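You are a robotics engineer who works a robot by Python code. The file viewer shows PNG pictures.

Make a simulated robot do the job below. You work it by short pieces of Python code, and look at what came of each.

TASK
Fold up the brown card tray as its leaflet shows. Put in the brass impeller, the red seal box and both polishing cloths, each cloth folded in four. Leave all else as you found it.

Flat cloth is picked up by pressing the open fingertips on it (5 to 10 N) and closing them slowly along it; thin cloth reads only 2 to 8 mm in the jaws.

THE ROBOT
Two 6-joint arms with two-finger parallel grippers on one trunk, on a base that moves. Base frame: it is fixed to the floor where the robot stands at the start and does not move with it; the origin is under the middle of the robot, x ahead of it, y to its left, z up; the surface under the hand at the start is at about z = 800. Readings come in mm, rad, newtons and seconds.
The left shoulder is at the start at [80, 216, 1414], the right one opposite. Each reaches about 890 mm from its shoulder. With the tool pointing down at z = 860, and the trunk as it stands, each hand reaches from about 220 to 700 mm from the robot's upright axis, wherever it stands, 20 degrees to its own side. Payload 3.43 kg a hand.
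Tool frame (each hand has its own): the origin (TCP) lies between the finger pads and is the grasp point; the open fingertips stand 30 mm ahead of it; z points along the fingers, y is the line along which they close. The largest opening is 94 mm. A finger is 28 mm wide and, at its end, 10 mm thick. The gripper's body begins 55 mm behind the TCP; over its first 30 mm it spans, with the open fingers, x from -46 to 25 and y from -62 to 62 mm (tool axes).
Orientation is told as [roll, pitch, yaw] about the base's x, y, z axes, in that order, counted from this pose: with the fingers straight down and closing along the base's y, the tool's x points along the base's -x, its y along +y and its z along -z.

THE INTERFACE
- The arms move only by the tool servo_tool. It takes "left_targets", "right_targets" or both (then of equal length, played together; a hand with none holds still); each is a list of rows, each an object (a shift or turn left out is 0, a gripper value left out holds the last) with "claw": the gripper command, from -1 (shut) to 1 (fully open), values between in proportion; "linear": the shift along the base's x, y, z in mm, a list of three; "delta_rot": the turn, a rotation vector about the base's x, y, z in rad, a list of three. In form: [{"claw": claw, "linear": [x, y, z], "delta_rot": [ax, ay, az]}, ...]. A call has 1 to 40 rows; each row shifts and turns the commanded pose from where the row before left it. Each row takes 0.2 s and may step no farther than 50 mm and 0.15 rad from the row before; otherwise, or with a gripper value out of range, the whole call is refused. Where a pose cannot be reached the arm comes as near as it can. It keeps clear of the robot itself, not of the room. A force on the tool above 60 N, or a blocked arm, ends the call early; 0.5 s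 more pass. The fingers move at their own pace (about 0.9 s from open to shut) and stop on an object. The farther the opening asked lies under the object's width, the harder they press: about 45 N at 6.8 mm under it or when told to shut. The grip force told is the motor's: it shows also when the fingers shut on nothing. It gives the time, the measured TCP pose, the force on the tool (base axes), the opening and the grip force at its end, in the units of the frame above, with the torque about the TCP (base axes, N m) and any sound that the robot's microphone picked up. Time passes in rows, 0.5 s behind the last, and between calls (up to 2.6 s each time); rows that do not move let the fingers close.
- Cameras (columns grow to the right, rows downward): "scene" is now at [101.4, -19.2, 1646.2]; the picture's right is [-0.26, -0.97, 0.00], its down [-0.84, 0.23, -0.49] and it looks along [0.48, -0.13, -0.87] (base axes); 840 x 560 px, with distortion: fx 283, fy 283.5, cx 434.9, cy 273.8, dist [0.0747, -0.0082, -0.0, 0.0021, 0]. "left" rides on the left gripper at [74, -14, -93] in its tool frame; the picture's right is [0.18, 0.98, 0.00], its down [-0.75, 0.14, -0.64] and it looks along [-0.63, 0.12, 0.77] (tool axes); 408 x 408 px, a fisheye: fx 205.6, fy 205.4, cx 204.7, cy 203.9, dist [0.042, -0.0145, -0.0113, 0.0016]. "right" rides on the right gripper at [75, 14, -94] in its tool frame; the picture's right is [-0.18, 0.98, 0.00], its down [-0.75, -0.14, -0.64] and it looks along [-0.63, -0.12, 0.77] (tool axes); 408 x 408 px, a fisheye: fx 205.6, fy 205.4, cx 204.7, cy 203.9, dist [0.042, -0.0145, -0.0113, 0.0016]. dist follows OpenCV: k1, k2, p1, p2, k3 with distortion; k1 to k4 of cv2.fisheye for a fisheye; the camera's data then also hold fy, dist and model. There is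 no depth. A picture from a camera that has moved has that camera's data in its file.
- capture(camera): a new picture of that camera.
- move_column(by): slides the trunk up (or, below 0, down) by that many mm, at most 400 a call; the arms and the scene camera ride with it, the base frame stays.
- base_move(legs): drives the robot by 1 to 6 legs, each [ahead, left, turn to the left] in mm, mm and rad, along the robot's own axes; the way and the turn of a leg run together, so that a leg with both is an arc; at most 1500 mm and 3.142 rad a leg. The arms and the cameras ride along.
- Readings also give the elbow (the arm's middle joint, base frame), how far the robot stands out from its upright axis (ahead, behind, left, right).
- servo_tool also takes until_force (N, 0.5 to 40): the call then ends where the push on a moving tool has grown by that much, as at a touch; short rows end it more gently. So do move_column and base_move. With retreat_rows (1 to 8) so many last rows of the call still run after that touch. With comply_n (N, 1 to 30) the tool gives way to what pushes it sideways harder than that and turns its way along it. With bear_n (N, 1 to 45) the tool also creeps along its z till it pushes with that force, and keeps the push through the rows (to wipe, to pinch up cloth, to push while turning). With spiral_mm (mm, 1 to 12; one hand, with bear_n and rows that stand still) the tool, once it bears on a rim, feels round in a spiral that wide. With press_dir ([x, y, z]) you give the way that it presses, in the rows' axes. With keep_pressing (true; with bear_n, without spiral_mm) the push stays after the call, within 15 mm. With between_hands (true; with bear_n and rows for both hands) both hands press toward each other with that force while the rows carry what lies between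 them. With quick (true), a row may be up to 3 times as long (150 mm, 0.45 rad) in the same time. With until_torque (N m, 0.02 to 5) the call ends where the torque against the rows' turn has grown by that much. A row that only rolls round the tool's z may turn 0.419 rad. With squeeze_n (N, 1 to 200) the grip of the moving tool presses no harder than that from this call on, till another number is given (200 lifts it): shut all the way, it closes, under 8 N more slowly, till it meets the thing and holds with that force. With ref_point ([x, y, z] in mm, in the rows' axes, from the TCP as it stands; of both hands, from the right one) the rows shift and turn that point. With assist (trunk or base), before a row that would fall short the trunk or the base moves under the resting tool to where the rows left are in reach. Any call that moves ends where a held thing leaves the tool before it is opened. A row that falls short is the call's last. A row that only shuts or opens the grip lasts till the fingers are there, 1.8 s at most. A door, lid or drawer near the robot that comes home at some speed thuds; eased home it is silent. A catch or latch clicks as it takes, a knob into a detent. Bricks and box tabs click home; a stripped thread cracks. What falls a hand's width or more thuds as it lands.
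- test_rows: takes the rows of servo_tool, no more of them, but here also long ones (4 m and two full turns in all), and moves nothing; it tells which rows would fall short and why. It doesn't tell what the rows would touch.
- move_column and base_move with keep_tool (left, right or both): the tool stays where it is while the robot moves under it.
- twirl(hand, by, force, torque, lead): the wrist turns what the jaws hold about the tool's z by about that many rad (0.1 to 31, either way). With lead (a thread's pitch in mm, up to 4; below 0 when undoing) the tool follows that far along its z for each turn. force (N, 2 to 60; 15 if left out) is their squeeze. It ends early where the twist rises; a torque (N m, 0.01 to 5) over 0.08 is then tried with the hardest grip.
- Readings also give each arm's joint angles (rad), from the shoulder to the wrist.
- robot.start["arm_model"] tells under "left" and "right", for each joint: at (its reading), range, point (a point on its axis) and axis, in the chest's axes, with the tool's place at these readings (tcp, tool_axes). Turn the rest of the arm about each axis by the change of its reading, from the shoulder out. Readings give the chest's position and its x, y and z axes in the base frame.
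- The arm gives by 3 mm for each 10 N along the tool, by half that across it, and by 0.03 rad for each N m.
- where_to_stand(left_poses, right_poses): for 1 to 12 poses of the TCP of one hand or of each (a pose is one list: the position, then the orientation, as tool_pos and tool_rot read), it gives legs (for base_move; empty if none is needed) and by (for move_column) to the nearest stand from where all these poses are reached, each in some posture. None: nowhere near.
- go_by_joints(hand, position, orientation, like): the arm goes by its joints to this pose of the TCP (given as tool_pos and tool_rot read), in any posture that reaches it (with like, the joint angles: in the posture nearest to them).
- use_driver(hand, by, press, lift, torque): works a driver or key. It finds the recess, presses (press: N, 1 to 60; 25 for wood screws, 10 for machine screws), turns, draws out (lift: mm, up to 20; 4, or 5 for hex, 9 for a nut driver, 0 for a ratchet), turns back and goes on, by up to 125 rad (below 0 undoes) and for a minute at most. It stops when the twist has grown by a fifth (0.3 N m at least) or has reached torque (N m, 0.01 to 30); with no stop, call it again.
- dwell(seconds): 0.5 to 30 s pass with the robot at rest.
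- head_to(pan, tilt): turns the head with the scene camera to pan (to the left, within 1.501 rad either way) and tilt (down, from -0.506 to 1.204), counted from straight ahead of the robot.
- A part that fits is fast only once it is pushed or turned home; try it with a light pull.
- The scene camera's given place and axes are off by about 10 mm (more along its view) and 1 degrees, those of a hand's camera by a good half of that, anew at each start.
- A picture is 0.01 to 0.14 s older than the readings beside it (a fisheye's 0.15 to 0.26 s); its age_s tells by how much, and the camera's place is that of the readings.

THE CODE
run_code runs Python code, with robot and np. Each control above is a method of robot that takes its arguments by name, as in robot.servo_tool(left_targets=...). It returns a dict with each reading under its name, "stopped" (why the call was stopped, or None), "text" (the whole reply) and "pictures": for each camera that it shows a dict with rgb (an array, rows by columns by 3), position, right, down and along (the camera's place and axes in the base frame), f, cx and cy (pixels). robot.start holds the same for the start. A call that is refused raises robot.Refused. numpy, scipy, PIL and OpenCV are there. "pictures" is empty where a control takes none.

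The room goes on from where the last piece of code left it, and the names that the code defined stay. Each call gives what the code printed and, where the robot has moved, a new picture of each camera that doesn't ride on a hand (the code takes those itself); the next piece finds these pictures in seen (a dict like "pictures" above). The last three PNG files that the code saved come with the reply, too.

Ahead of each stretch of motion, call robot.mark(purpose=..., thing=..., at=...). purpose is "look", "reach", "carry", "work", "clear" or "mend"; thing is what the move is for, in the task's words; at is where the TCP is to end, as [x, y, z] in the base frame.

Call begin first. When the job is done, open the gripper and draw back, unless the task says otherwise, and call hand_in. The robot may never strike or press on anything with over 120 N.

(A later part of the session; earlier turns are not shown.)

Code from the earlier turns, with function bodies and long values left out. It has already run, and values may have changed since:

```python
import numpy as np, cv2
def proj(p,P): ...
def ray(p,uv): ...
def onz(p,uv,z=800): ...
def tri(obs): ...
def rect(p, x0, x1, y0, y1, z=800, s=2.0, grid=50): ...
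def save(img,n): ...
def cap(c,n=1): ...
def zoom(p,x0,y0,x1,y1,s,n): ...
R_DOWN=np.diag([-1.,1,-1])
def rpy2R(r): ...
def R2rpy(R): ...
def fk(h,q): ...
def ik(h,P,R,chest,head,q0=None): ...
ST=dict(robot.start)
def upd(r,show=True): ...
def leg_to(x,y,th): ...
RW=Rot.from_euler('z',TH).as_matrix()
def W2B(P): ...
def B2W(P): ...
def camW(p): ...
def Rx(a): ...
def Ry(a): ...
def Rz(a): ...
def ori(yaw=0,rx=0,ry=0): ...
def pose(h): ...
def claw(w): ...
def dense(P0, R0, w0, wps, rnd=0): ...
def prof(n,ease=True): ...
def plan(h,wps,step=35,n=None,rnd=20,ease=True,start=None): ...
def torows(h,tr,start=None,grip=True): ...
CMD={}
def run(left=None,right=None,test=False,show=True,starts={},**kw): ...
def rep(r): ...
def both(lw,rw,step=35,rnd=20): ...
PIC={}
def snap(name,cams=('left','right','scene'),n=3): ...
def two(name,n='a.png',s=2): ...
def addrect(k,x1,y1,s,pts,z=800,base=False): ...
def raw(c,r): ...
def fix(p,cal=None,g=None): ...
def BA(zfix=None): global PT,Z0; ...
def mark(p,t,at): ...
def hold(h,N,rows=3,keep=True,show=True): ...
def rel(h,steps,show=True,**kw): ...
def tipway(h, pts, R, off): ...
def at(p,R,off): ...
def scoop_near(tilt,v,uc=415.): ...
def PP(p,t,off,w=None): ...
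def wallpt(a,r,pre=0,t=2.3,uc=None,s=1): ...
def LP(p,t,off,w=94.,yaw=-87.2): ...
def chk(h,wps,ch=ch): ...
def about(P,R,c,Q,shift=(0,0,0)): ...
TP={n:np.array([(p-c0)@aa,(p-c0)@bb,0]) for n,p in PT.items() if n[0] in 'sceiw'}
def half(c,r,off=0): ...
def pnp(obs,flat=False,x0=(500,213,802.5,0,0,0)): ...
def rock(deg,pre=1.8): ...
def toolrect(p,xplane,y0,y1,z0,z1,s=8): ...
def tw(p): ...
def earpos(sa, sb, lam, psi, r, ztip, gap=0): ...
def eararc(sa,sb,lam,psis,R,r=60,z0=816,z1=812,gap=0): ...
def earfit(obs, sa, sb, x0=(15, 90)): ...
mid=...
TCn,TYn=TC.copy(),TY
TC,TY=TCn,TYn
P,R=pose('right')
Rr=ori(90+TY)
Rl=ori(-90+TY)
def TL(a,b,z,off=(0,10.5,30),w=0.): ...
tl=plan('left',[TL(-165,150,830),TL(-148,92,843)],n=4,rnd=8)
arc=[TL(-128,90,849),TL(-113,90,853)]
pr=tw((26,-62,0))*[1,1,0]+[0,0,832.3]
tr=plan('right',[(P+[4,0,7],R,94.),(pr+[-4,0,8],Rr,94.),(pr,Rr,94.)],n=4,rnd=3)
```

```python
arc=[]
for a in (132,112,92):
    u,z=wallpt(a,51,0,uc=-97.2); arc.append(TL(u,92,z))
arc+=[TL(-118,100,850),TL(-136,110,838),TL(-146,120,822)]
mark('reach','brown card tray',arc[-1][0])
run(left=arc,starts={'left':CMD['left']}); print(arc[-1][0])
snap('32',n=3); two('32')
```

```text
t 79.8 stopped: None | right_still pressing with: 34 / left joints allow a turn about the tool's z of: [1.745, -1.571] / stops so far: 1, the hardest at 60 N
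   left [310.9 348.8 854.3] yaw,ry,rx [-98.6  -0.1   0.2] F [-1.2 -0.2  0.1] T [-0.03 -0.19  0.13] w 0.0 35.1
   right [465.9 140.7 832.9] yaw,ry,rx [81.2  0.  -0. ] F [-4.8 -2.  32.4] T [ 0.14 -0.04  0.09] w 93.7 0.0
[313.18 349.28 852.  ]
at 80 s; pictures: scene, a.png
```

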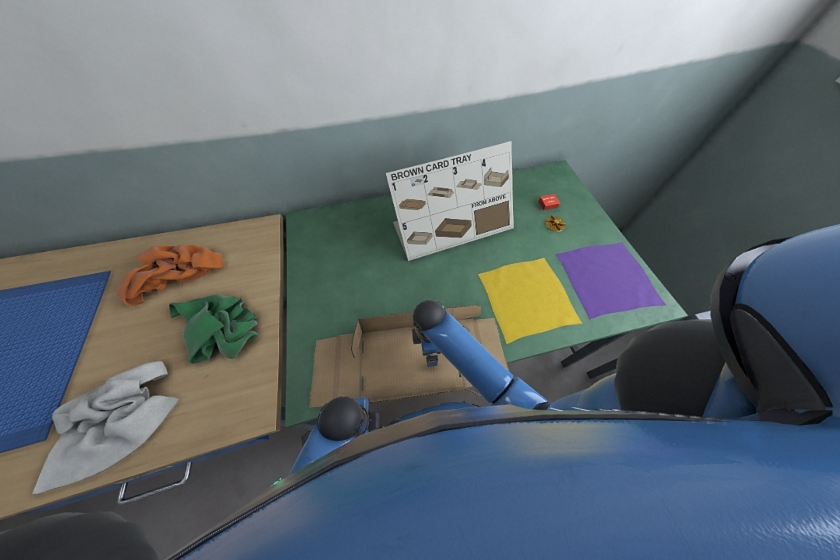

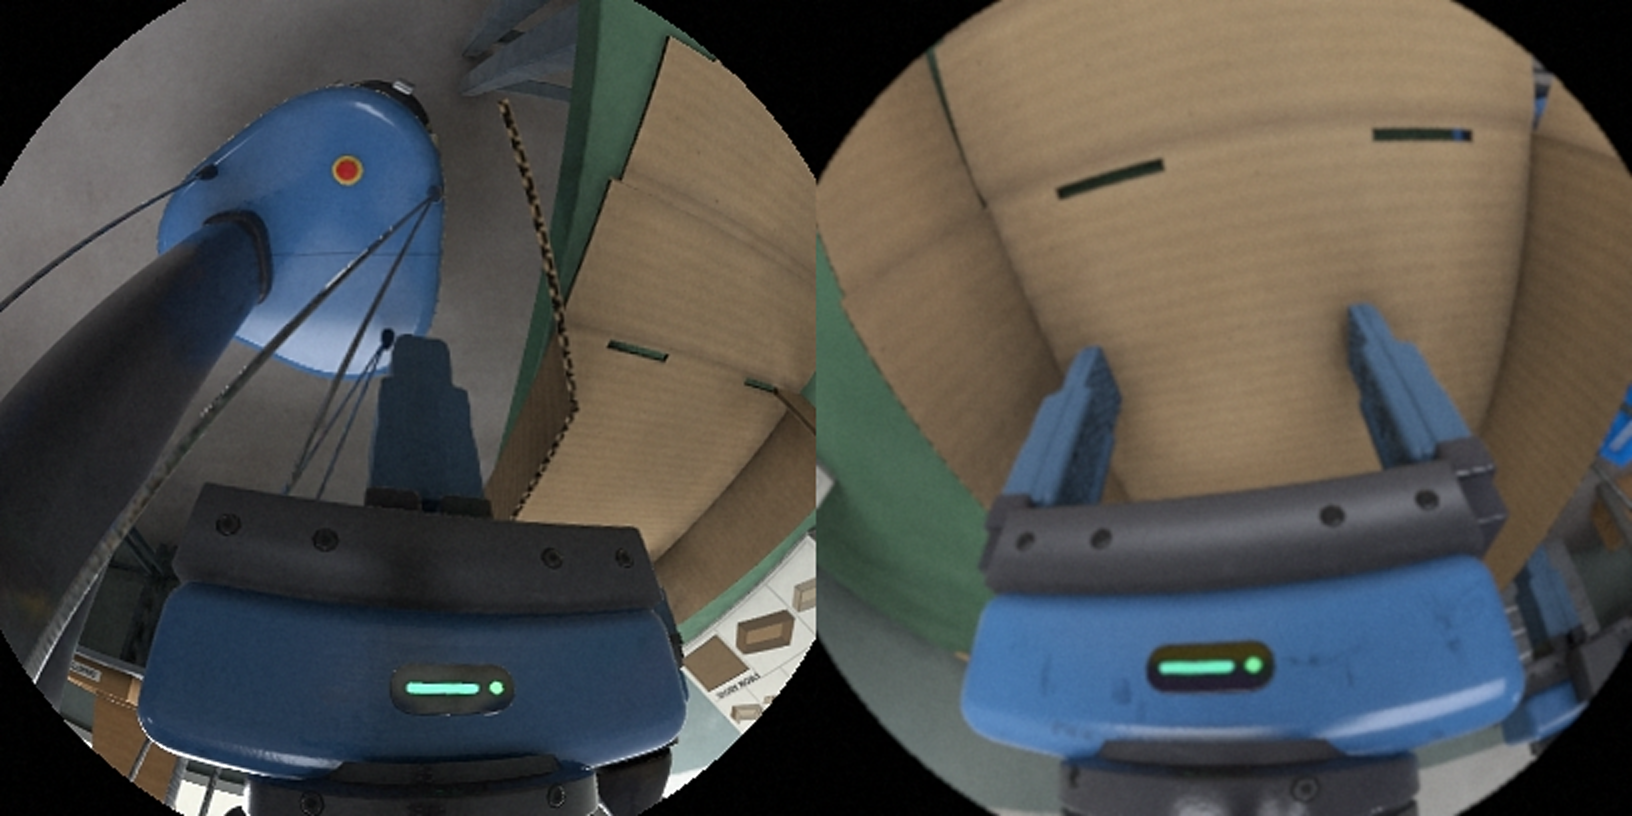

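```python
o=[('32l',n,half(*p)) for n,p in dict(sLN2=(609,344),sLN1=(668,357),sLF2=(745,381)).items()]
o+=[('32r',n,half(*p,816)) for n,p in dict(sRN2=(1471,136),sRN1=(1373,134),sRF2=(1163,164),sRF1=(1058,193)).items()]
c,T=pnp(o,x0=(449,207,803,-9,0,0),flat=True)
TC=np.array([c[0],c[1],802.5]); TY=np.degrees(np.arctan2(T[1,0],T[0,0]))
earfit([('32l',(0,62),half(575,408)),('32l',(92,45),half(503,100))],-1,1,(10,-30))
earfit([('31l',(92,2),half(660,270))],1,1,(15,90))
earfit([('32r',(0,62),half(843,295,816))],1,-1,(15,0))
save(rect(fix(PIC['32r']),500,620,0,200,z=860,s=5,grid=10),'a.png'); print(tw((97.2,-100,0)))
```

```text
tray [449.93 206.61 802.47  -8.78   0.     0.  ] rms 0.32
lean,ear [ 12.53 -31.12] rms 1.16 tip [340.08 446.35 793.14]
lean,ear [20.42 82.67] rms 0.0 tip [486.63 355.89 835.21]
lean,ear [17.94  0.  ] rms 0.52 tip [512.07 -39.15 803.4 ]
[530.73  92.95 802.5 ]
at 80 s; pictures: a.png
```

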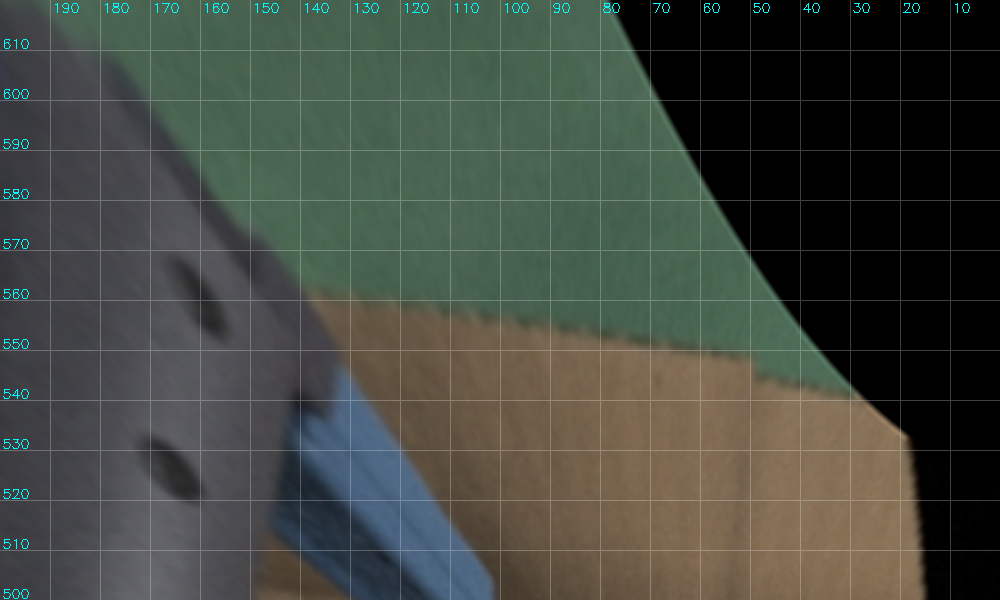

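```python
Rl=ori(-90+TY)
p1=[(earpos(-1,1,12,-31,30,822,4),Rl,0.),(earpos(-1,1,8,-24,50,820),Rl,0.)]+eararc(-1,1,5,[-8,8,22],Rl,z0=818)
p2=eararc(-1,1,12,[40,58,77,96,116,134,150,160,165,165,165,165],Rl)+eararc(-1,1,12,[152,132,110,88,64],Rl)
print(np.array([a[0] for a in p1+p2]))
t=run(left=p1+p2,test=True); print(t)
if 'every' in t:
    mark('work','brown card tray',p2[8][0])
    run(left=p1)
    F=np.linalg.norm(ST['left_wrist_force']); snap('33',('left',),n=1)
    if F<6 and ST['stopped'] is None:
        run(left=p2,starts={'left':CMD['left']})
    snap('34',n=2); two('34'); zoom(PIC['34s'],300,290,480,420,7,'b.png')
```

```text
[[330.26 377.54 852.  ]
 [334.87 403.43 850.  ]
 [352.73 421.89 848.  ]
 [370.18 425.04 848.  ]
 [383.61 424.93 848.  ]
 [396.83 422.34 846.  ]
 [414.68 408.85 846.  ]
 [427.45 386.57 846.  ]
 [431.21 363.06 845.6 ]
 [429.75 344.64 844.27]
 [422.46 327.45 843.07]
 [410.33 313.75 842.  ]
 [400.   307.02 842.  ]
 [394.18 304.44 842.  ]
 [394.18 304.44 842.  ]
 [394.18 304.44 842.  ]
 [394.18 304.44 842.  ]
 [408.42 312.26 842.  ]
 [423.59 329.31 843.2 ]
 [430.84 350.35 844.67]
 [430.45 371.07 846.  ]
 [419.57 402.66 846.  ]]
every row is in reach
t 81.3 stopped: None | right_still pressing with: 34 / left joints allow a turn about the tool's z of: [1.222, -4.712] / stops so far: 1, the hardest at 60 N
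   left [385.2 425.1 848.4] yaw,ry,rx [-99.1   0.4  -0.1] F [-1.2  0.2 -0.3] T [-0.03 -0.28  0.2 ] w 0.0 35.3
   right [465.9 140.7 832.9] yaw,ry,rx [81.2  0.  -0. ] F [-4.4 -2.  32.3] T [ 0.13 -0.03  0.11] w 93.7 0.0
t 85.2 stopped: None | right_still pressing with: 34 / left joints allow a turn about the tool's z of: [1.396, -4.538] / stops so far: 1, the hardest at 60 N
   left [420.  402.8 845.6] yaw,ry,rx [-99.1   0.3  -0.2] F [-0.1 -1.2  0.8] T [-0.04 -0.12  0.21] w 0.0 34.8
   right [465.9 140.7 832.9] yaw,ry,rx [81.2  0.  -0. ] F [-5.3 -1.6 32.5] T [ 0.12 -0.08  0.1 ] w 93.7 0.1
at 85 s; pictures: scene, a.png, b.png
```

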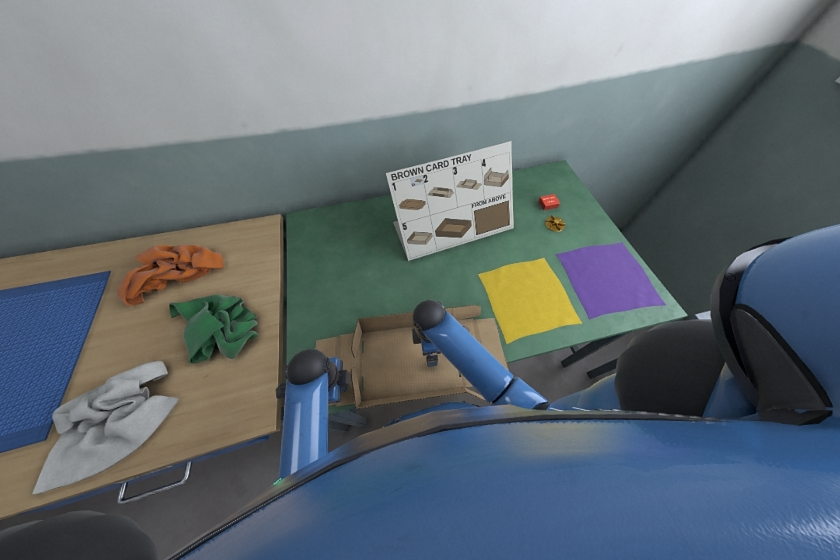

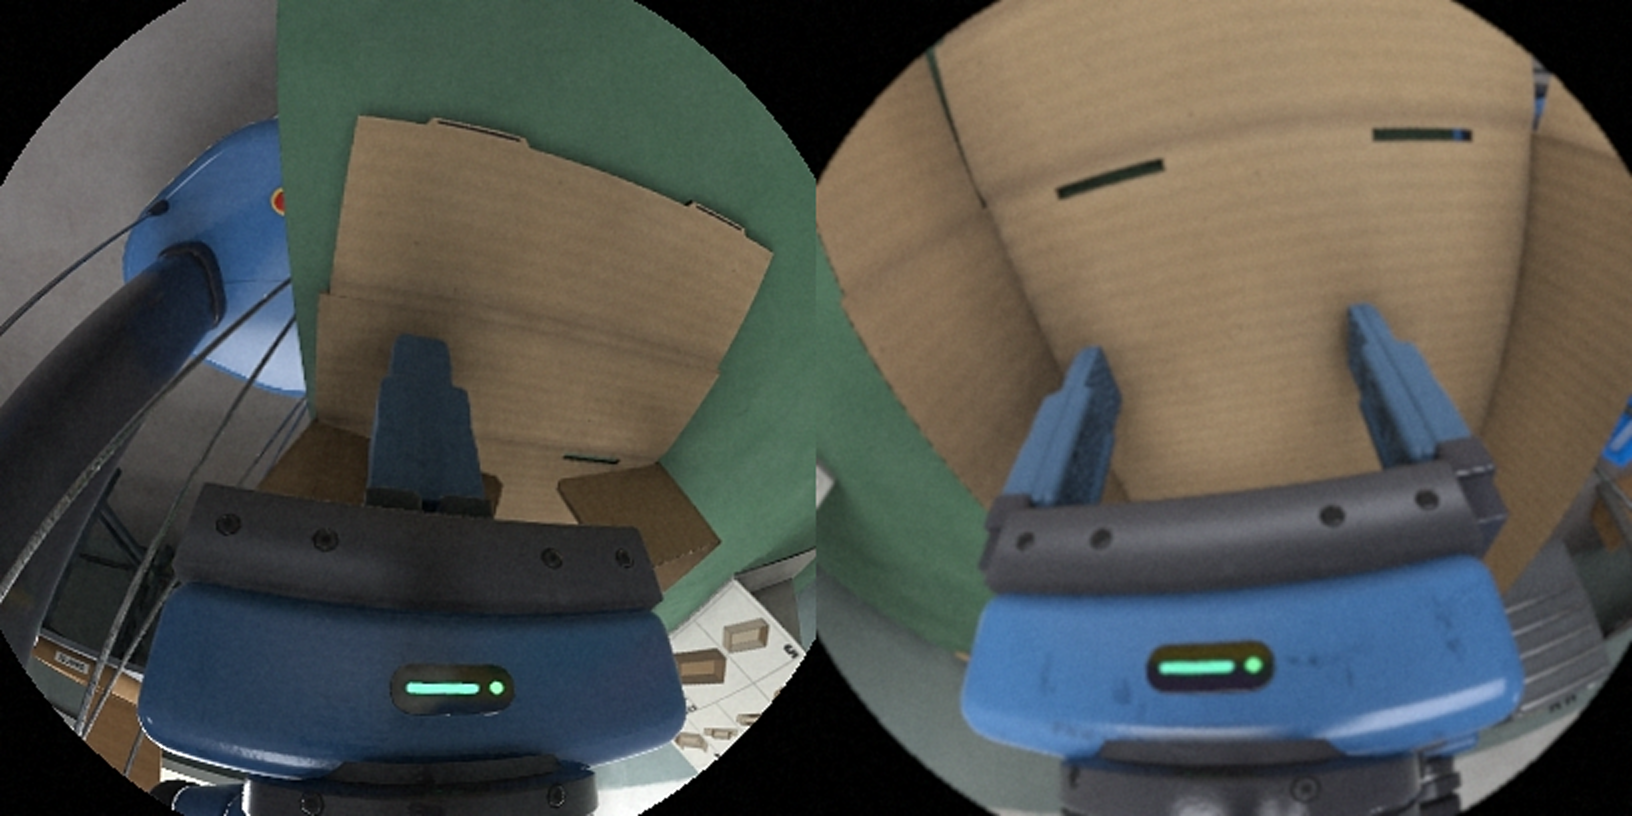

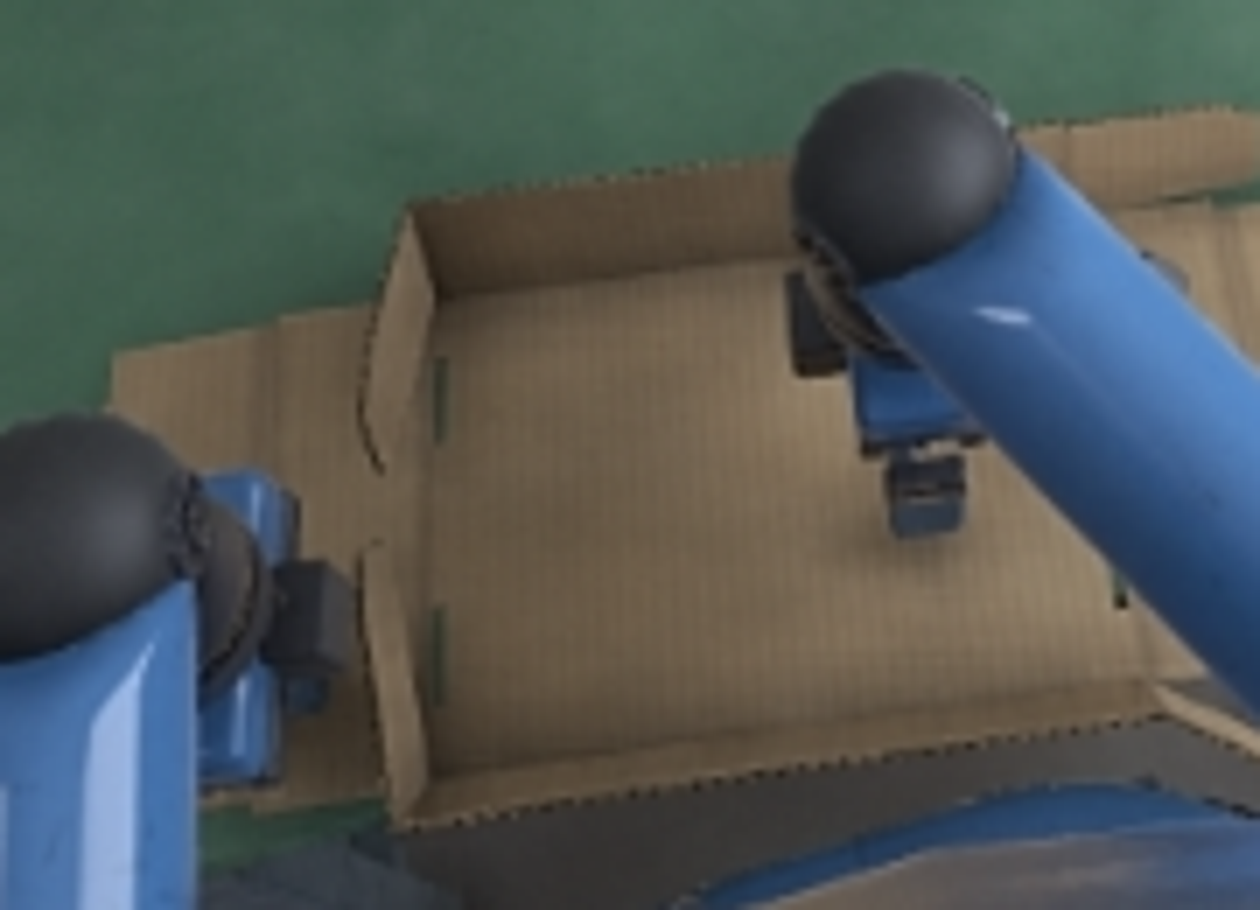

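```python
def EP(sb,a,bp,zp,tilt,w,feat='back',back=0):
    # end-wall pose: a point of the inner finger's tip at bp outward of the end crease, zp over the table
    R=Rz(TY)@Ry(back)@Rx(-sb*tilt)@R_DOWN
    y={'back':-(w/2+10.5),'pad':-w/2,'opad':w/2,'mid':0}[feat]*sb
    return (at(tw((a,sb*(143+bp),0))*[1,1,0]+[0,0,800+zp],R,(0,y,30)),R,w)
sv=(TC.copy(),TY)
TC=np.array([432.,207,802.5]);TY=-0.7
for back in (0,12,20):
    w=[EP(1,-79,142,20,20,0,back=back),EP(1,-79,138,-8,30,0,back=back),EP(1,-79,127,-9,30,0,back=back),EP(1,-79,119,33,28,0,back=back),EP(1,-79,78,84,22,30,back=back*.5),EP(1,-40,15,108,20,58),EP(1,0,-47,80,20,58)]
    print(back,run(left=plan('left',[((440,420,860),ori(-70))]+w,step=40,rnd=3),test=True))
chk('left',w)
TC,TY=sv
```

```text
0 left hand would fall short: row 11, 12, 13, 14, 15, 19 (row 11: the arm would meet the robot's body; short by 14.0 mm and 0.14 rad; another posture of the arm reaches the last pose; with assist the robot looks for a place from which the rows are in reach)
12 left hand would fall short: row 14, 17, 18 (row 14: the arm would meet the robot's body; short by 12.0 mm and 0.122 rad; another posture of the arm reaches the last pose; with assist the robot looks for a place from which the rows are in reach)
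20 left hand would fall short: row 13, 14, 17, 19 (row 13: joint 5 at its end (1 is at the shoulder); short by 6.0 mm and 0.07 rad; another posture of the arm reaches the last pose; with assist the robot looks for a place from which the rows are in reach)
[365. 513. 843.] [ 0.6  -0.25  0.    1.83  0.11 -2.01 -0.52] 13.4
[364. 513. 811.] [ 0.7  -0.17  0.    1.63  0.21 -2.01 -0.58] 8.2
[364. 502. 810.] [ 0.67 -0.19  0.    1.64  0.22 -2.01 -0.55] 5.9
[364. 493. 853.] [ 0.62 -0.28  0.    1.85  0.23 -2.01 -0.48] 27.4
[359. 464. 902.] [ 0.53 -0.42  0.    2.16  0.27 -2.01 -0.42] 15.5
[395. 413. 923.] [ 0.28 -0.43  0.    2.26  0.35 -1.92 -0.19] 0.0
[434. 350. 895.] [-0.03 -0.35  0.    2.12  0.35 -1.75  0.08] 0.0
at 85 s; pictures: scene
```

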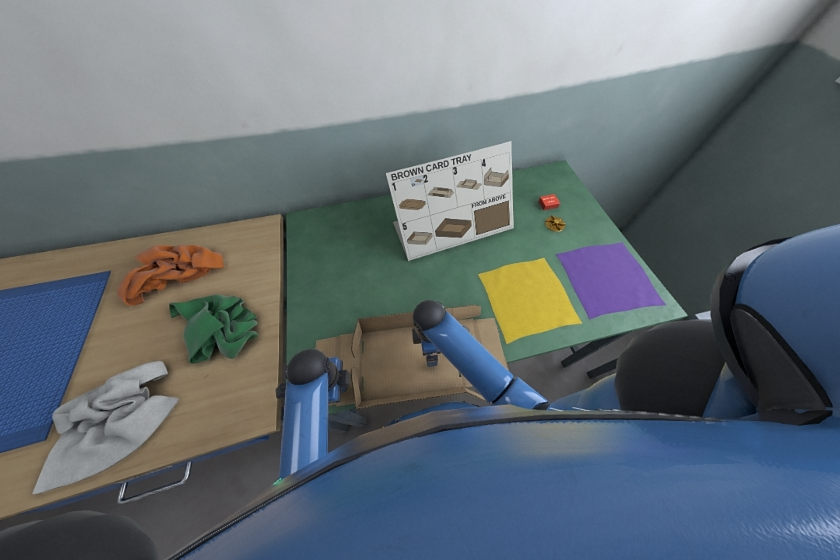

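```python
TC=np.array([432.,207,802.5]);TY=-0.7
for tilt in (12,18):
  for back in (0,5,9):
    w=[EP(1,-79,142,20,tilt,0,back=back),EP(1,-79,138,-12,tilt,0,back=back),EP(1,-79,128,-12,tilt,0,back=back),EP(1,-79,121,30,tilt,0,back=back*.7),EP(1,-79,80,82,tilt,30,back=0),EP(1,-40,15,108,20,58),EP(1,0,-47,80,20,58)]
    print(tilt,back,run(left=plan('left',[((440,420,860),ori(-70))]+w,step=40,rnd=3),test=True)[:130])
TC,TY=sv
print(robot.where_to_stand(left_poses=[[*W2B(w[i][0]),*R2rpy(RW@w[i][1])] for i in (1,3,4,6)])['text'])
```

```text
12 0 left hand would fall short: row 11, 12, 13, 14 (row 11: the arm would meet the robot's body; short by 12.0 mm and 0.122 rad; anoth
12 5 left hand would fall short: row 12, 13, 14 (row 12: the arm would meet the robot's body; short by 14.0 mm and 0.14 rad; another po
12 9 left hand would fall short: row 13, 14, 16 (row 13: the arm would meet the robot's body; short by 13.0 mm and 0.14 rad; another po
18 0 left hand would fall short: row 10, 11, 12, 13, 14 (row 10: the arm would meet the robot's body; short by 4.0 mm and 0.035 rad; an
18 5 left hand would fall short: row 11, 12, 13, 14 (row 11: the arm would meet the robot's body; short by 6.0 mm and 0.052 rad; anothe
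18 9 left hand would fall short: row 13, 14, 16, 17 (row 13: the arm would meet the robot's body; short by 13.0 mm and 0.14 rad; anothe
legs: [[-75.0, 0.0, 0.0]]
by: 0.0
at 85 s; pictures: scene
```

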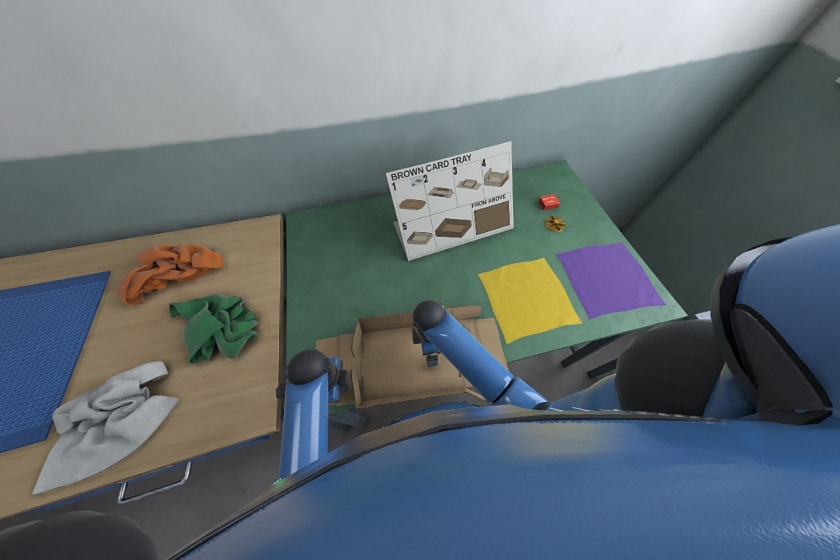

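```python
ims=[rect(fix(PIC[k]),-1500,700,-1500,1300,z=0,s=0.3,grid=250) for k in ('21r','12r','29l','26l')]
save(np.vstack([np.hstack(ims[:2]),np.hstack(ims[2:])]),'a.png')
```

```text
at 85 s; pictures: a.png
```

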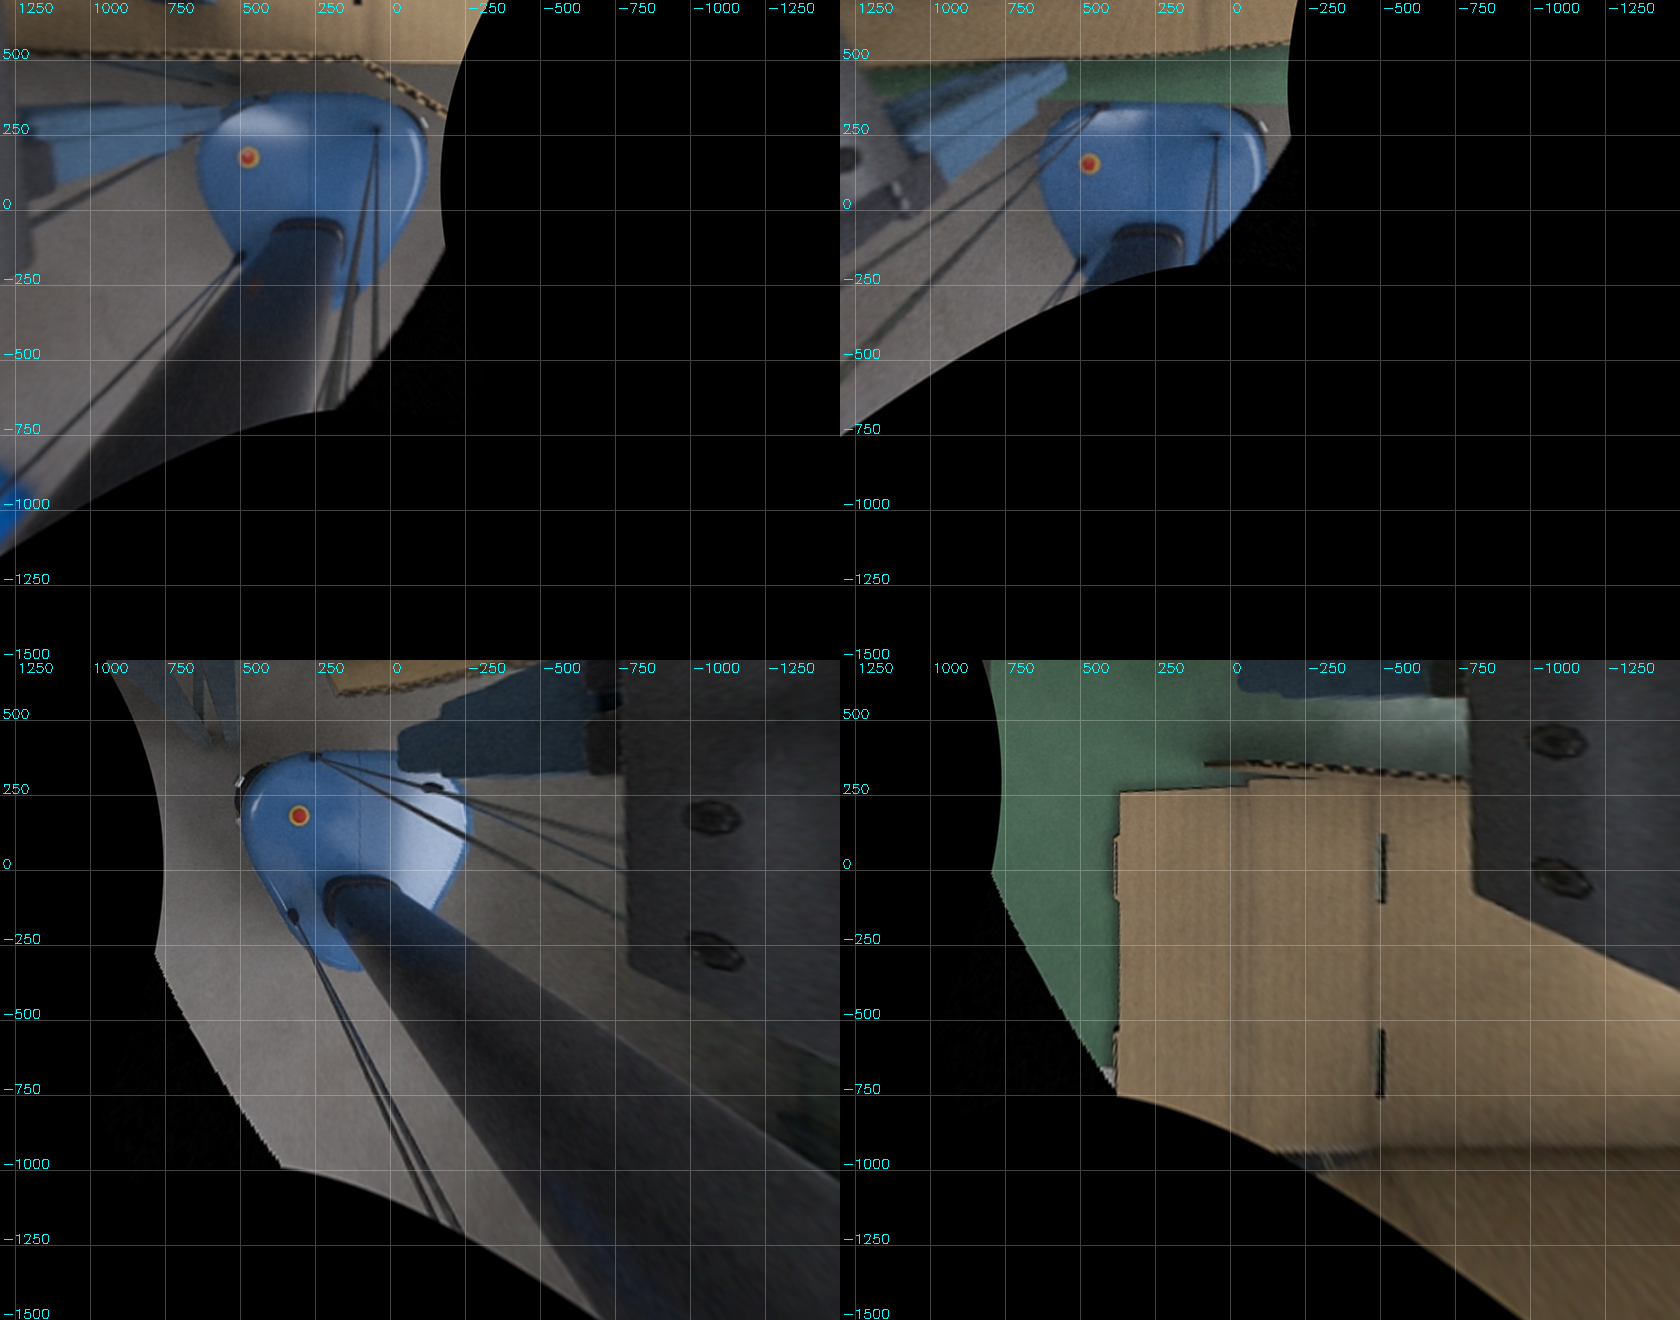

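```python
Pr,Rr0=pose('right')
rs=(Pr+[1.5,0,-14],Rr0,94.)
Rl0=pose('left')[1]
tl=[(np.array([438,401,842.]),ori(-99),0.),(np.array([453,399,835.]),ori(-99),0.),(np.array([454,399,830.5]),ori(-99),0.)]
tr=[(Pr+[0,0,-3],Rr0,94.),(Pr+[0,0,6],Rr0,94.),(Pr+[0,0,6],Rr0,94.)]
for f in (.15,.45,.8,1.):
    tl.append((np.array([454-48*f,399-f,830.5]),ori(-99+8.2*f),0.)); tr.append((Pr+[-9*f,4*f,6],ori(81.2+8.1*f),94.))
tl+=[(np.array([406,400,838.]),ori(-88),0.),(np.array([404,410,850.]),ori(-81),0.)]
mark('mend','brown card tray',(406,398,833))
run(left=tl,right=tr,starts={'right':rs})
mark('reach','brown card tray',(353,500,812))
r=upd(robot.base_move(legs=[[-120,0,0]],keep_tool='both'),False); rep(r); print(ST['robot x, y, heading'],ST['chest position'])
snap('35',n=2); two('35')
```

```text
t 88.2 stopped: None | left joints allow a turn about the tool's z of: [1.571, -4.189] / right joints allow a turn about the tool's z of: [4.014, -1.92] / stops so far: 1, the hardest at 60 N
   left [403.8 409.8 850.2] yaw,ry,rx [-80.7  -0.1   0.1] F [-0.5  0.4  0. ] T [-0.09 -0.14  0.22] w 0.0 34.7
   right [454.6 144.8 840.6] yaw,ry,rx [89.1  0.7  0. ] F [ 0.4 -1.1  0.6] T [0.46 0.3  0.07] w 94.0 0.0
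t 91.4 stopped: None | stops so far: 1, the hardest at 60 N
   left [406.3 409.5 849.2] yaw,ry,rx [-80.7   0.    0.1] F [-0.8 -0.3 -0.4] T [-0.14 -0.01  0.26] w 0.0 34.8
   right [456.9 144.7 839.8] yaw,ry,rx [89.6  0.8  0. ] F [ 0.8 -0.4 -1. ] T [0.25 0.43 0.11] w 94.0 0.0
[77.2, 191.5, -0.365] [81.7, 194.3, 1414.1]
at 91 s; pictures: scene, a.png
```

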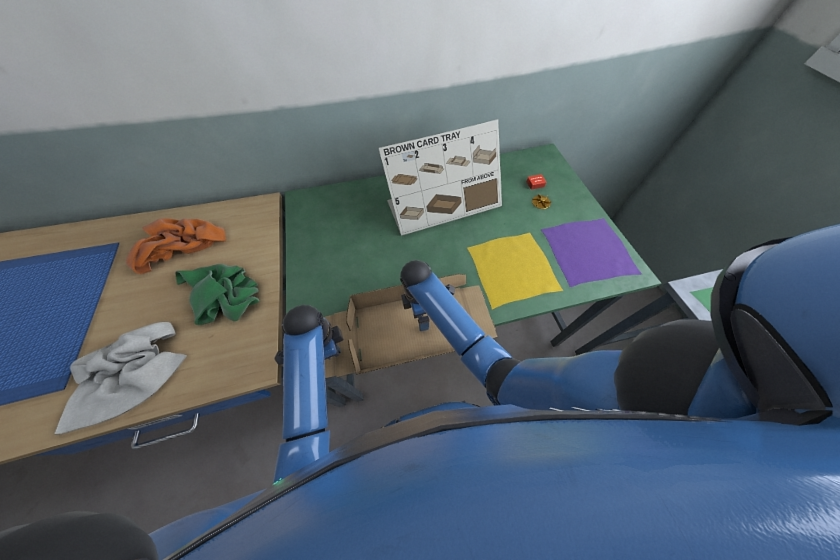

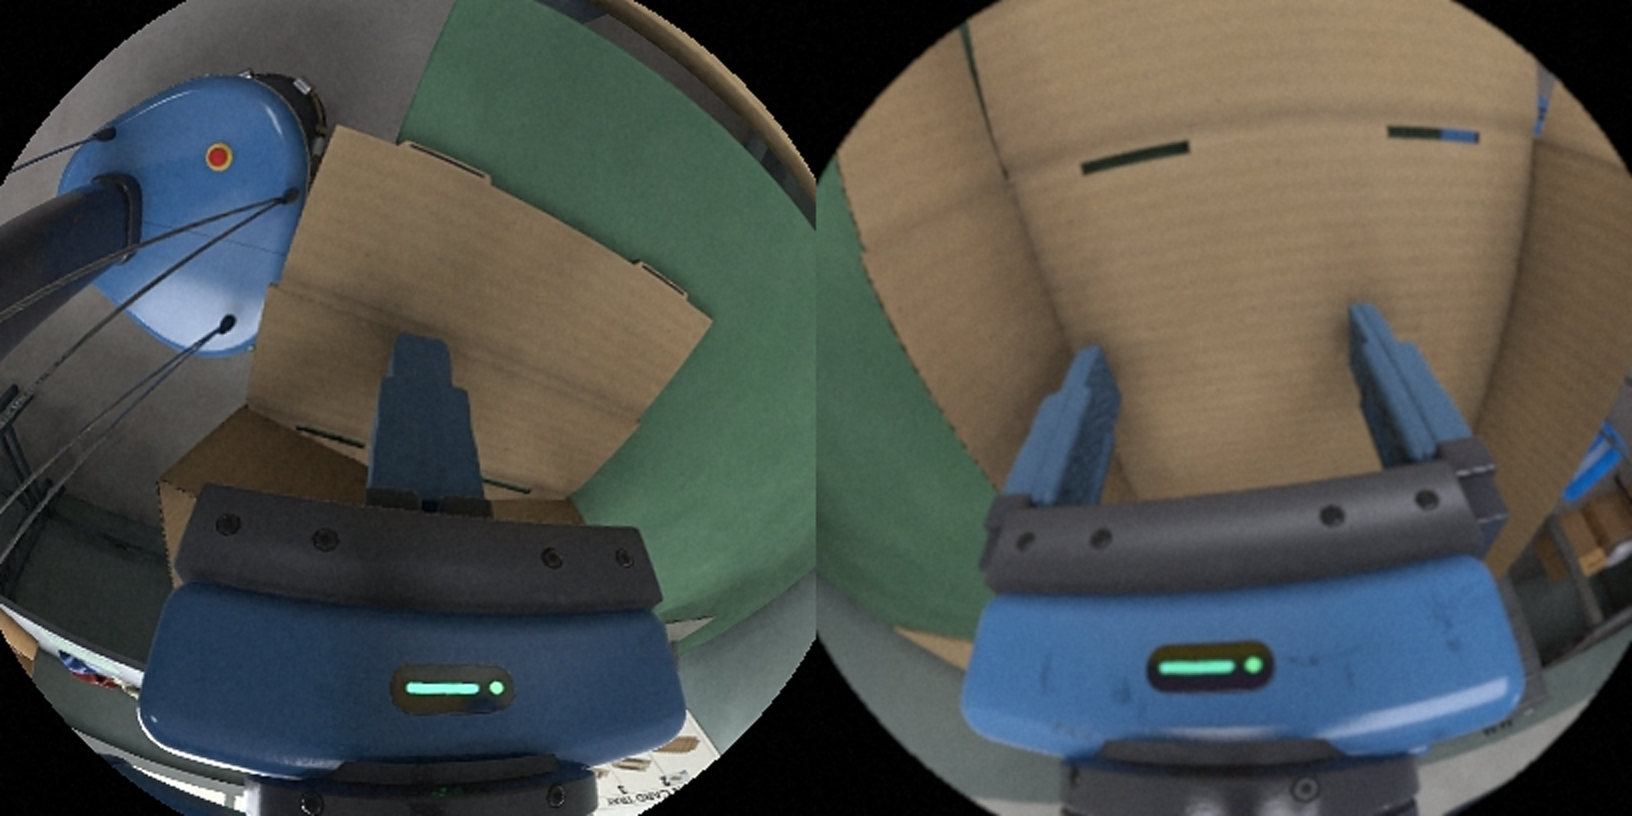

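```python
TP['iLN']=np.array([-91.5,275.6,0]);TP['iLF']=np.array([91.5,275.6,0]);TP['iRN']=np.array([-91.5,-275.6,0]);TP['iRF']=np.array([91.5,-275.6,0])
def settray(o,**k):
    global TC,TY
    c,T=pnp(o,x0=(TC[0],TC[1],802.5,TY,0,0),flat=True); TC=np.array([c[0],c[1],802.5]); TY=np.degrees(np.arctan2(T[1,0],T[0,0]))
o=[('35l',n,half(*p)) for n,p in dict(sLN2=(297,428),sLN1=(364,446),sLF1=(530,491),iLN=(338,125),iLF=(713,320)).items()]
o+=[('35r',n,half(*p,816)) for n,p in dict(sRN2=(1479,137),sRN1=(1388,131),sRF2=(1189,147),sRF1=(1082,169)).items()]
settray(o)
save(rect(fix(PIC['35l']),310,560,320,580,z=801.5,s=5,grid=10),'a.png')
ch=B2W(ST['chest position']); print(ch,tw((-91.5,275.6,0)),Rz(-TY)@(pose('right')[0]-TC))
```

```text
tray [428.7  205.9  802.4   -2.97   0.    -0.01] rms 0.53
[   6.75  210.67 1414.1 ] [351.6  485.87 802.5 ] [ 31.31 -59.66  37.3 ]
at 91 s; pictures: a.png
```

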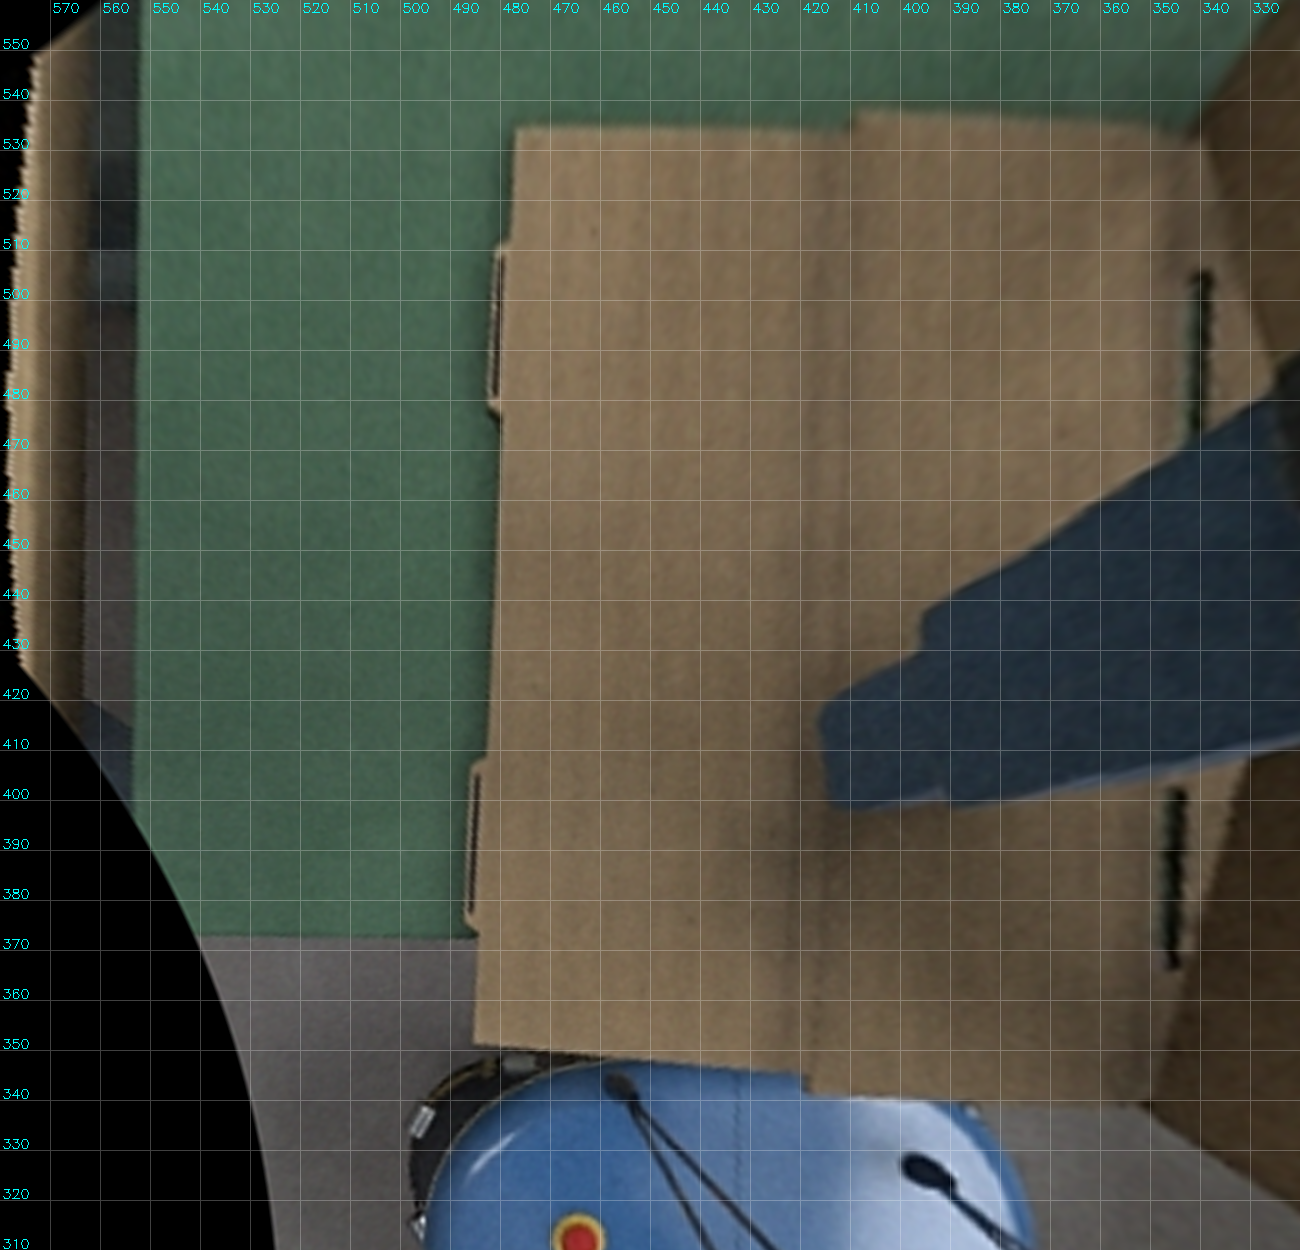

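```python
print(tri([(fix(PIC['0l']),(250.5,113.5)),(fix(PIC['1s']),(279,431)),(fix(PIC['35s']),(279.5,384))]))
def endpath(sb,a0):
    t=25
    A=[(a0,126.5,-11,t,0),(a0,126,-3,t,0),(a0,124.5,11,t,0),(a0+2,119,30,t,0),(a0+3,109,50,24,0)]
    B=[(a0+3,95,68,23,12),(a0+3,78,83,22,26),(a0+5,58,95,21,40),(a0+15,37,102,20,52),(a0+32,16,105,20,58),(a0+50,-4,105,20,58)]
    Cc=[(a0+66,-21,101,20,58),(a0+78,-35,93,20,58),(a0+84,-45,81,20,58)]
    return [[EP(sb,*x) for x in S] for S in (A,B,Cc)]
A,B,Cc=endpath(1,-90)
ap=plan('left',[((385,470,862),Rz(-50)@Rx(-8)@R_DOWN),EP(1,-90,146,22,22,0),EP(1,-90,138,-8,25,0)],step=36,rnd=14)+[EP(1,-90,131,-11,25,0)]
print(run(left=ap+A+B+Cc,test=True)); chk('left',A+B+Cc,ch)
```

```text
[373.43 577.38 776.53]
every row is in reach
[354. 502. 812.] [ 0.54 -0.1   0.    1.62  0.37 -1.76 -0.56] 0.0
[354. 501. 820.] [ 0.54 -0.1   0.    1.65  0.37 -1.79 -0.55] 0.0
[354. 500. 834.] [ 0.53 -0.11  0.    1.7   0.37 -1.83 -0.53] 0.0
[356. 494. 853.] [ 0.51 -0.12  0.    1.77  0.38 -1.87 -0.49] 0.0
[356. 484. 873.] [ 0.47 -0.13  0.    1.85  0.38 -1.91 -0.43] 0.0
[356. 475. 889.] [ 0.44 -0.15  0.    1.92  0.38 -1.95 -0.38] 0.0
[355. 464. 902.] [ 0.4  -0.16  0.    1.98  0.37 -1.96 -0.33] 0.0
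[356. 450. 912.] [ 0.34 -0.17  0.    2.02  0.37 -1.97 -0.27] 0.0
[365. 434. 918.] [ 0.27 -0.16  0.    2.03  0.36 -1.96 -0.2 ] 0.0
[381. 415. 920.] [ 0.19 -0.13  0.    2.01  0.36 -1.95 -0.12] 0.0
[398. 394. 920.] [ 0.12 -0.09  0.    1.97  0.37 -1.92 -0.05] 0.0
[414. 376. 916.] [ 0.06 -0.06  0.    1.92  0.37 -1.89  0.  ] 0.0
[425. 362. 908.] [ 0.02 -0.03  0.    1.87  0.36 -1.85  0.03] 0.0
[430. 351. 896.] [-0.01 -0.02  0.    1.82  0.36 -1.8   0.05] 0.0
at 91 s; pictures: scene
```

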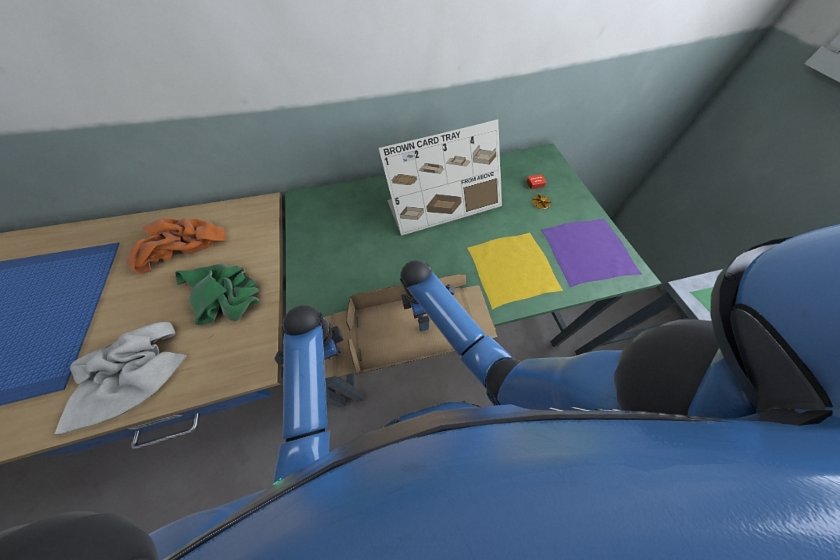

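```python
Pr,Rr0=pose('right'); pr=tw((27,-62,0))*[1,1,0]+[0,0,831.8]
tr=plan('right',[(pr,ori(90+TY),94.)],n=3)
mark('reach','brown card tray',ap[-2][0])
run(left=ap[:-1],right=tr,show=False)
hold('right',28,rows=2,show=False)
mark('work','brown card tray',A[-1][0])
run(left=[ap[-1]]+A,starts={'left':CMD['left']}); print(A[-1][0])
snap('36',n=1); two('36')
```

```text
t 97.0 stopped: None | right_still pressing with: 28 / left joints allow a turn about the tool's z of: [2.443, -3.316] / stops so far: 1, the hardest at 60 N
   left [352.2 485.  875.3] yaw,ry,rx [ -2.6   1.  -23.7] F [-3.3  5.7 -0.4] T [-0.16 -0.23  0.33] w 0.0 34.6
   right [451.9 143.1 832.9] yaw,ry,rx [87.1  0.  -0.2] F [-3.2 -6.2 26.6] T [0.23 0.65 0.05] w 93.9 0.0
[356.   483.83 873.14]
at 97 s; pictures: scene, a.png
```

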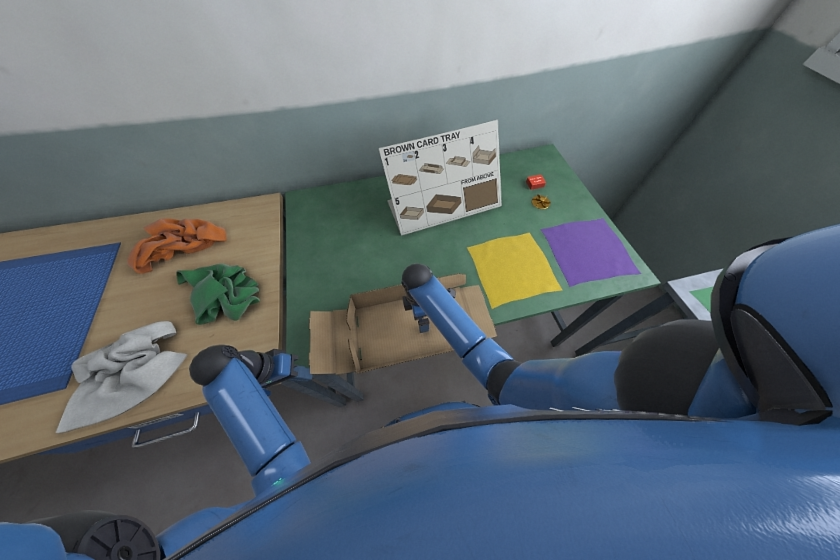

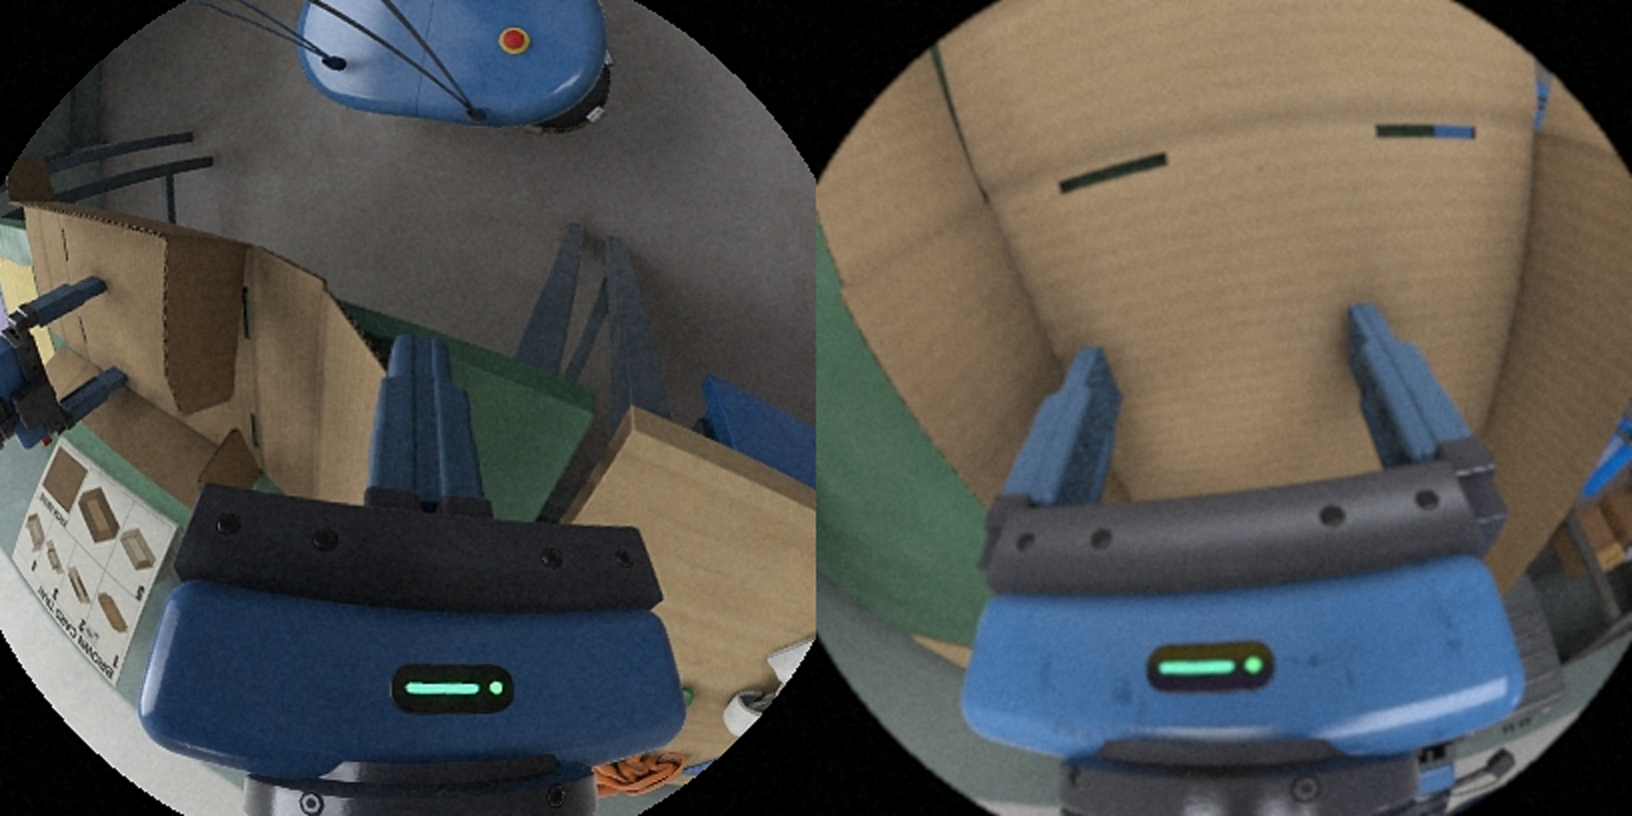

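```python
A,B,Cc=endpath(1,-84)
mark('work','brown card tray',B[-1][0])
run(left=B,starts={'left':CMD['left']},squeeze_n=200); print(B[-1][0])
snap('37',n=1); two('37')
```

```text
t 99.2 stopped: None | right_still pressing with: 28 / left joints allow a turn about the tool's z of: [2.967, -2.967] / stops so far: 1, the hardest at 60 N
   left [403.9 394.8 920.5] yaw,ry,rx [ -2.7   0.7 -19.9] F [-1.3  1.8  1.8] T [-0.03 -0.21  0.33] w 58.1 0.0
   right [451.9 143.1 832.9] yaw,ry,rx [87.1  0.  -0.1] F [-3.9 -5.1 28.7] T [0.24 0.68 0.03] w 93.9 0.1
[404.4  393.79 919.68]
at 99 s; pictures: scene, a.png
```

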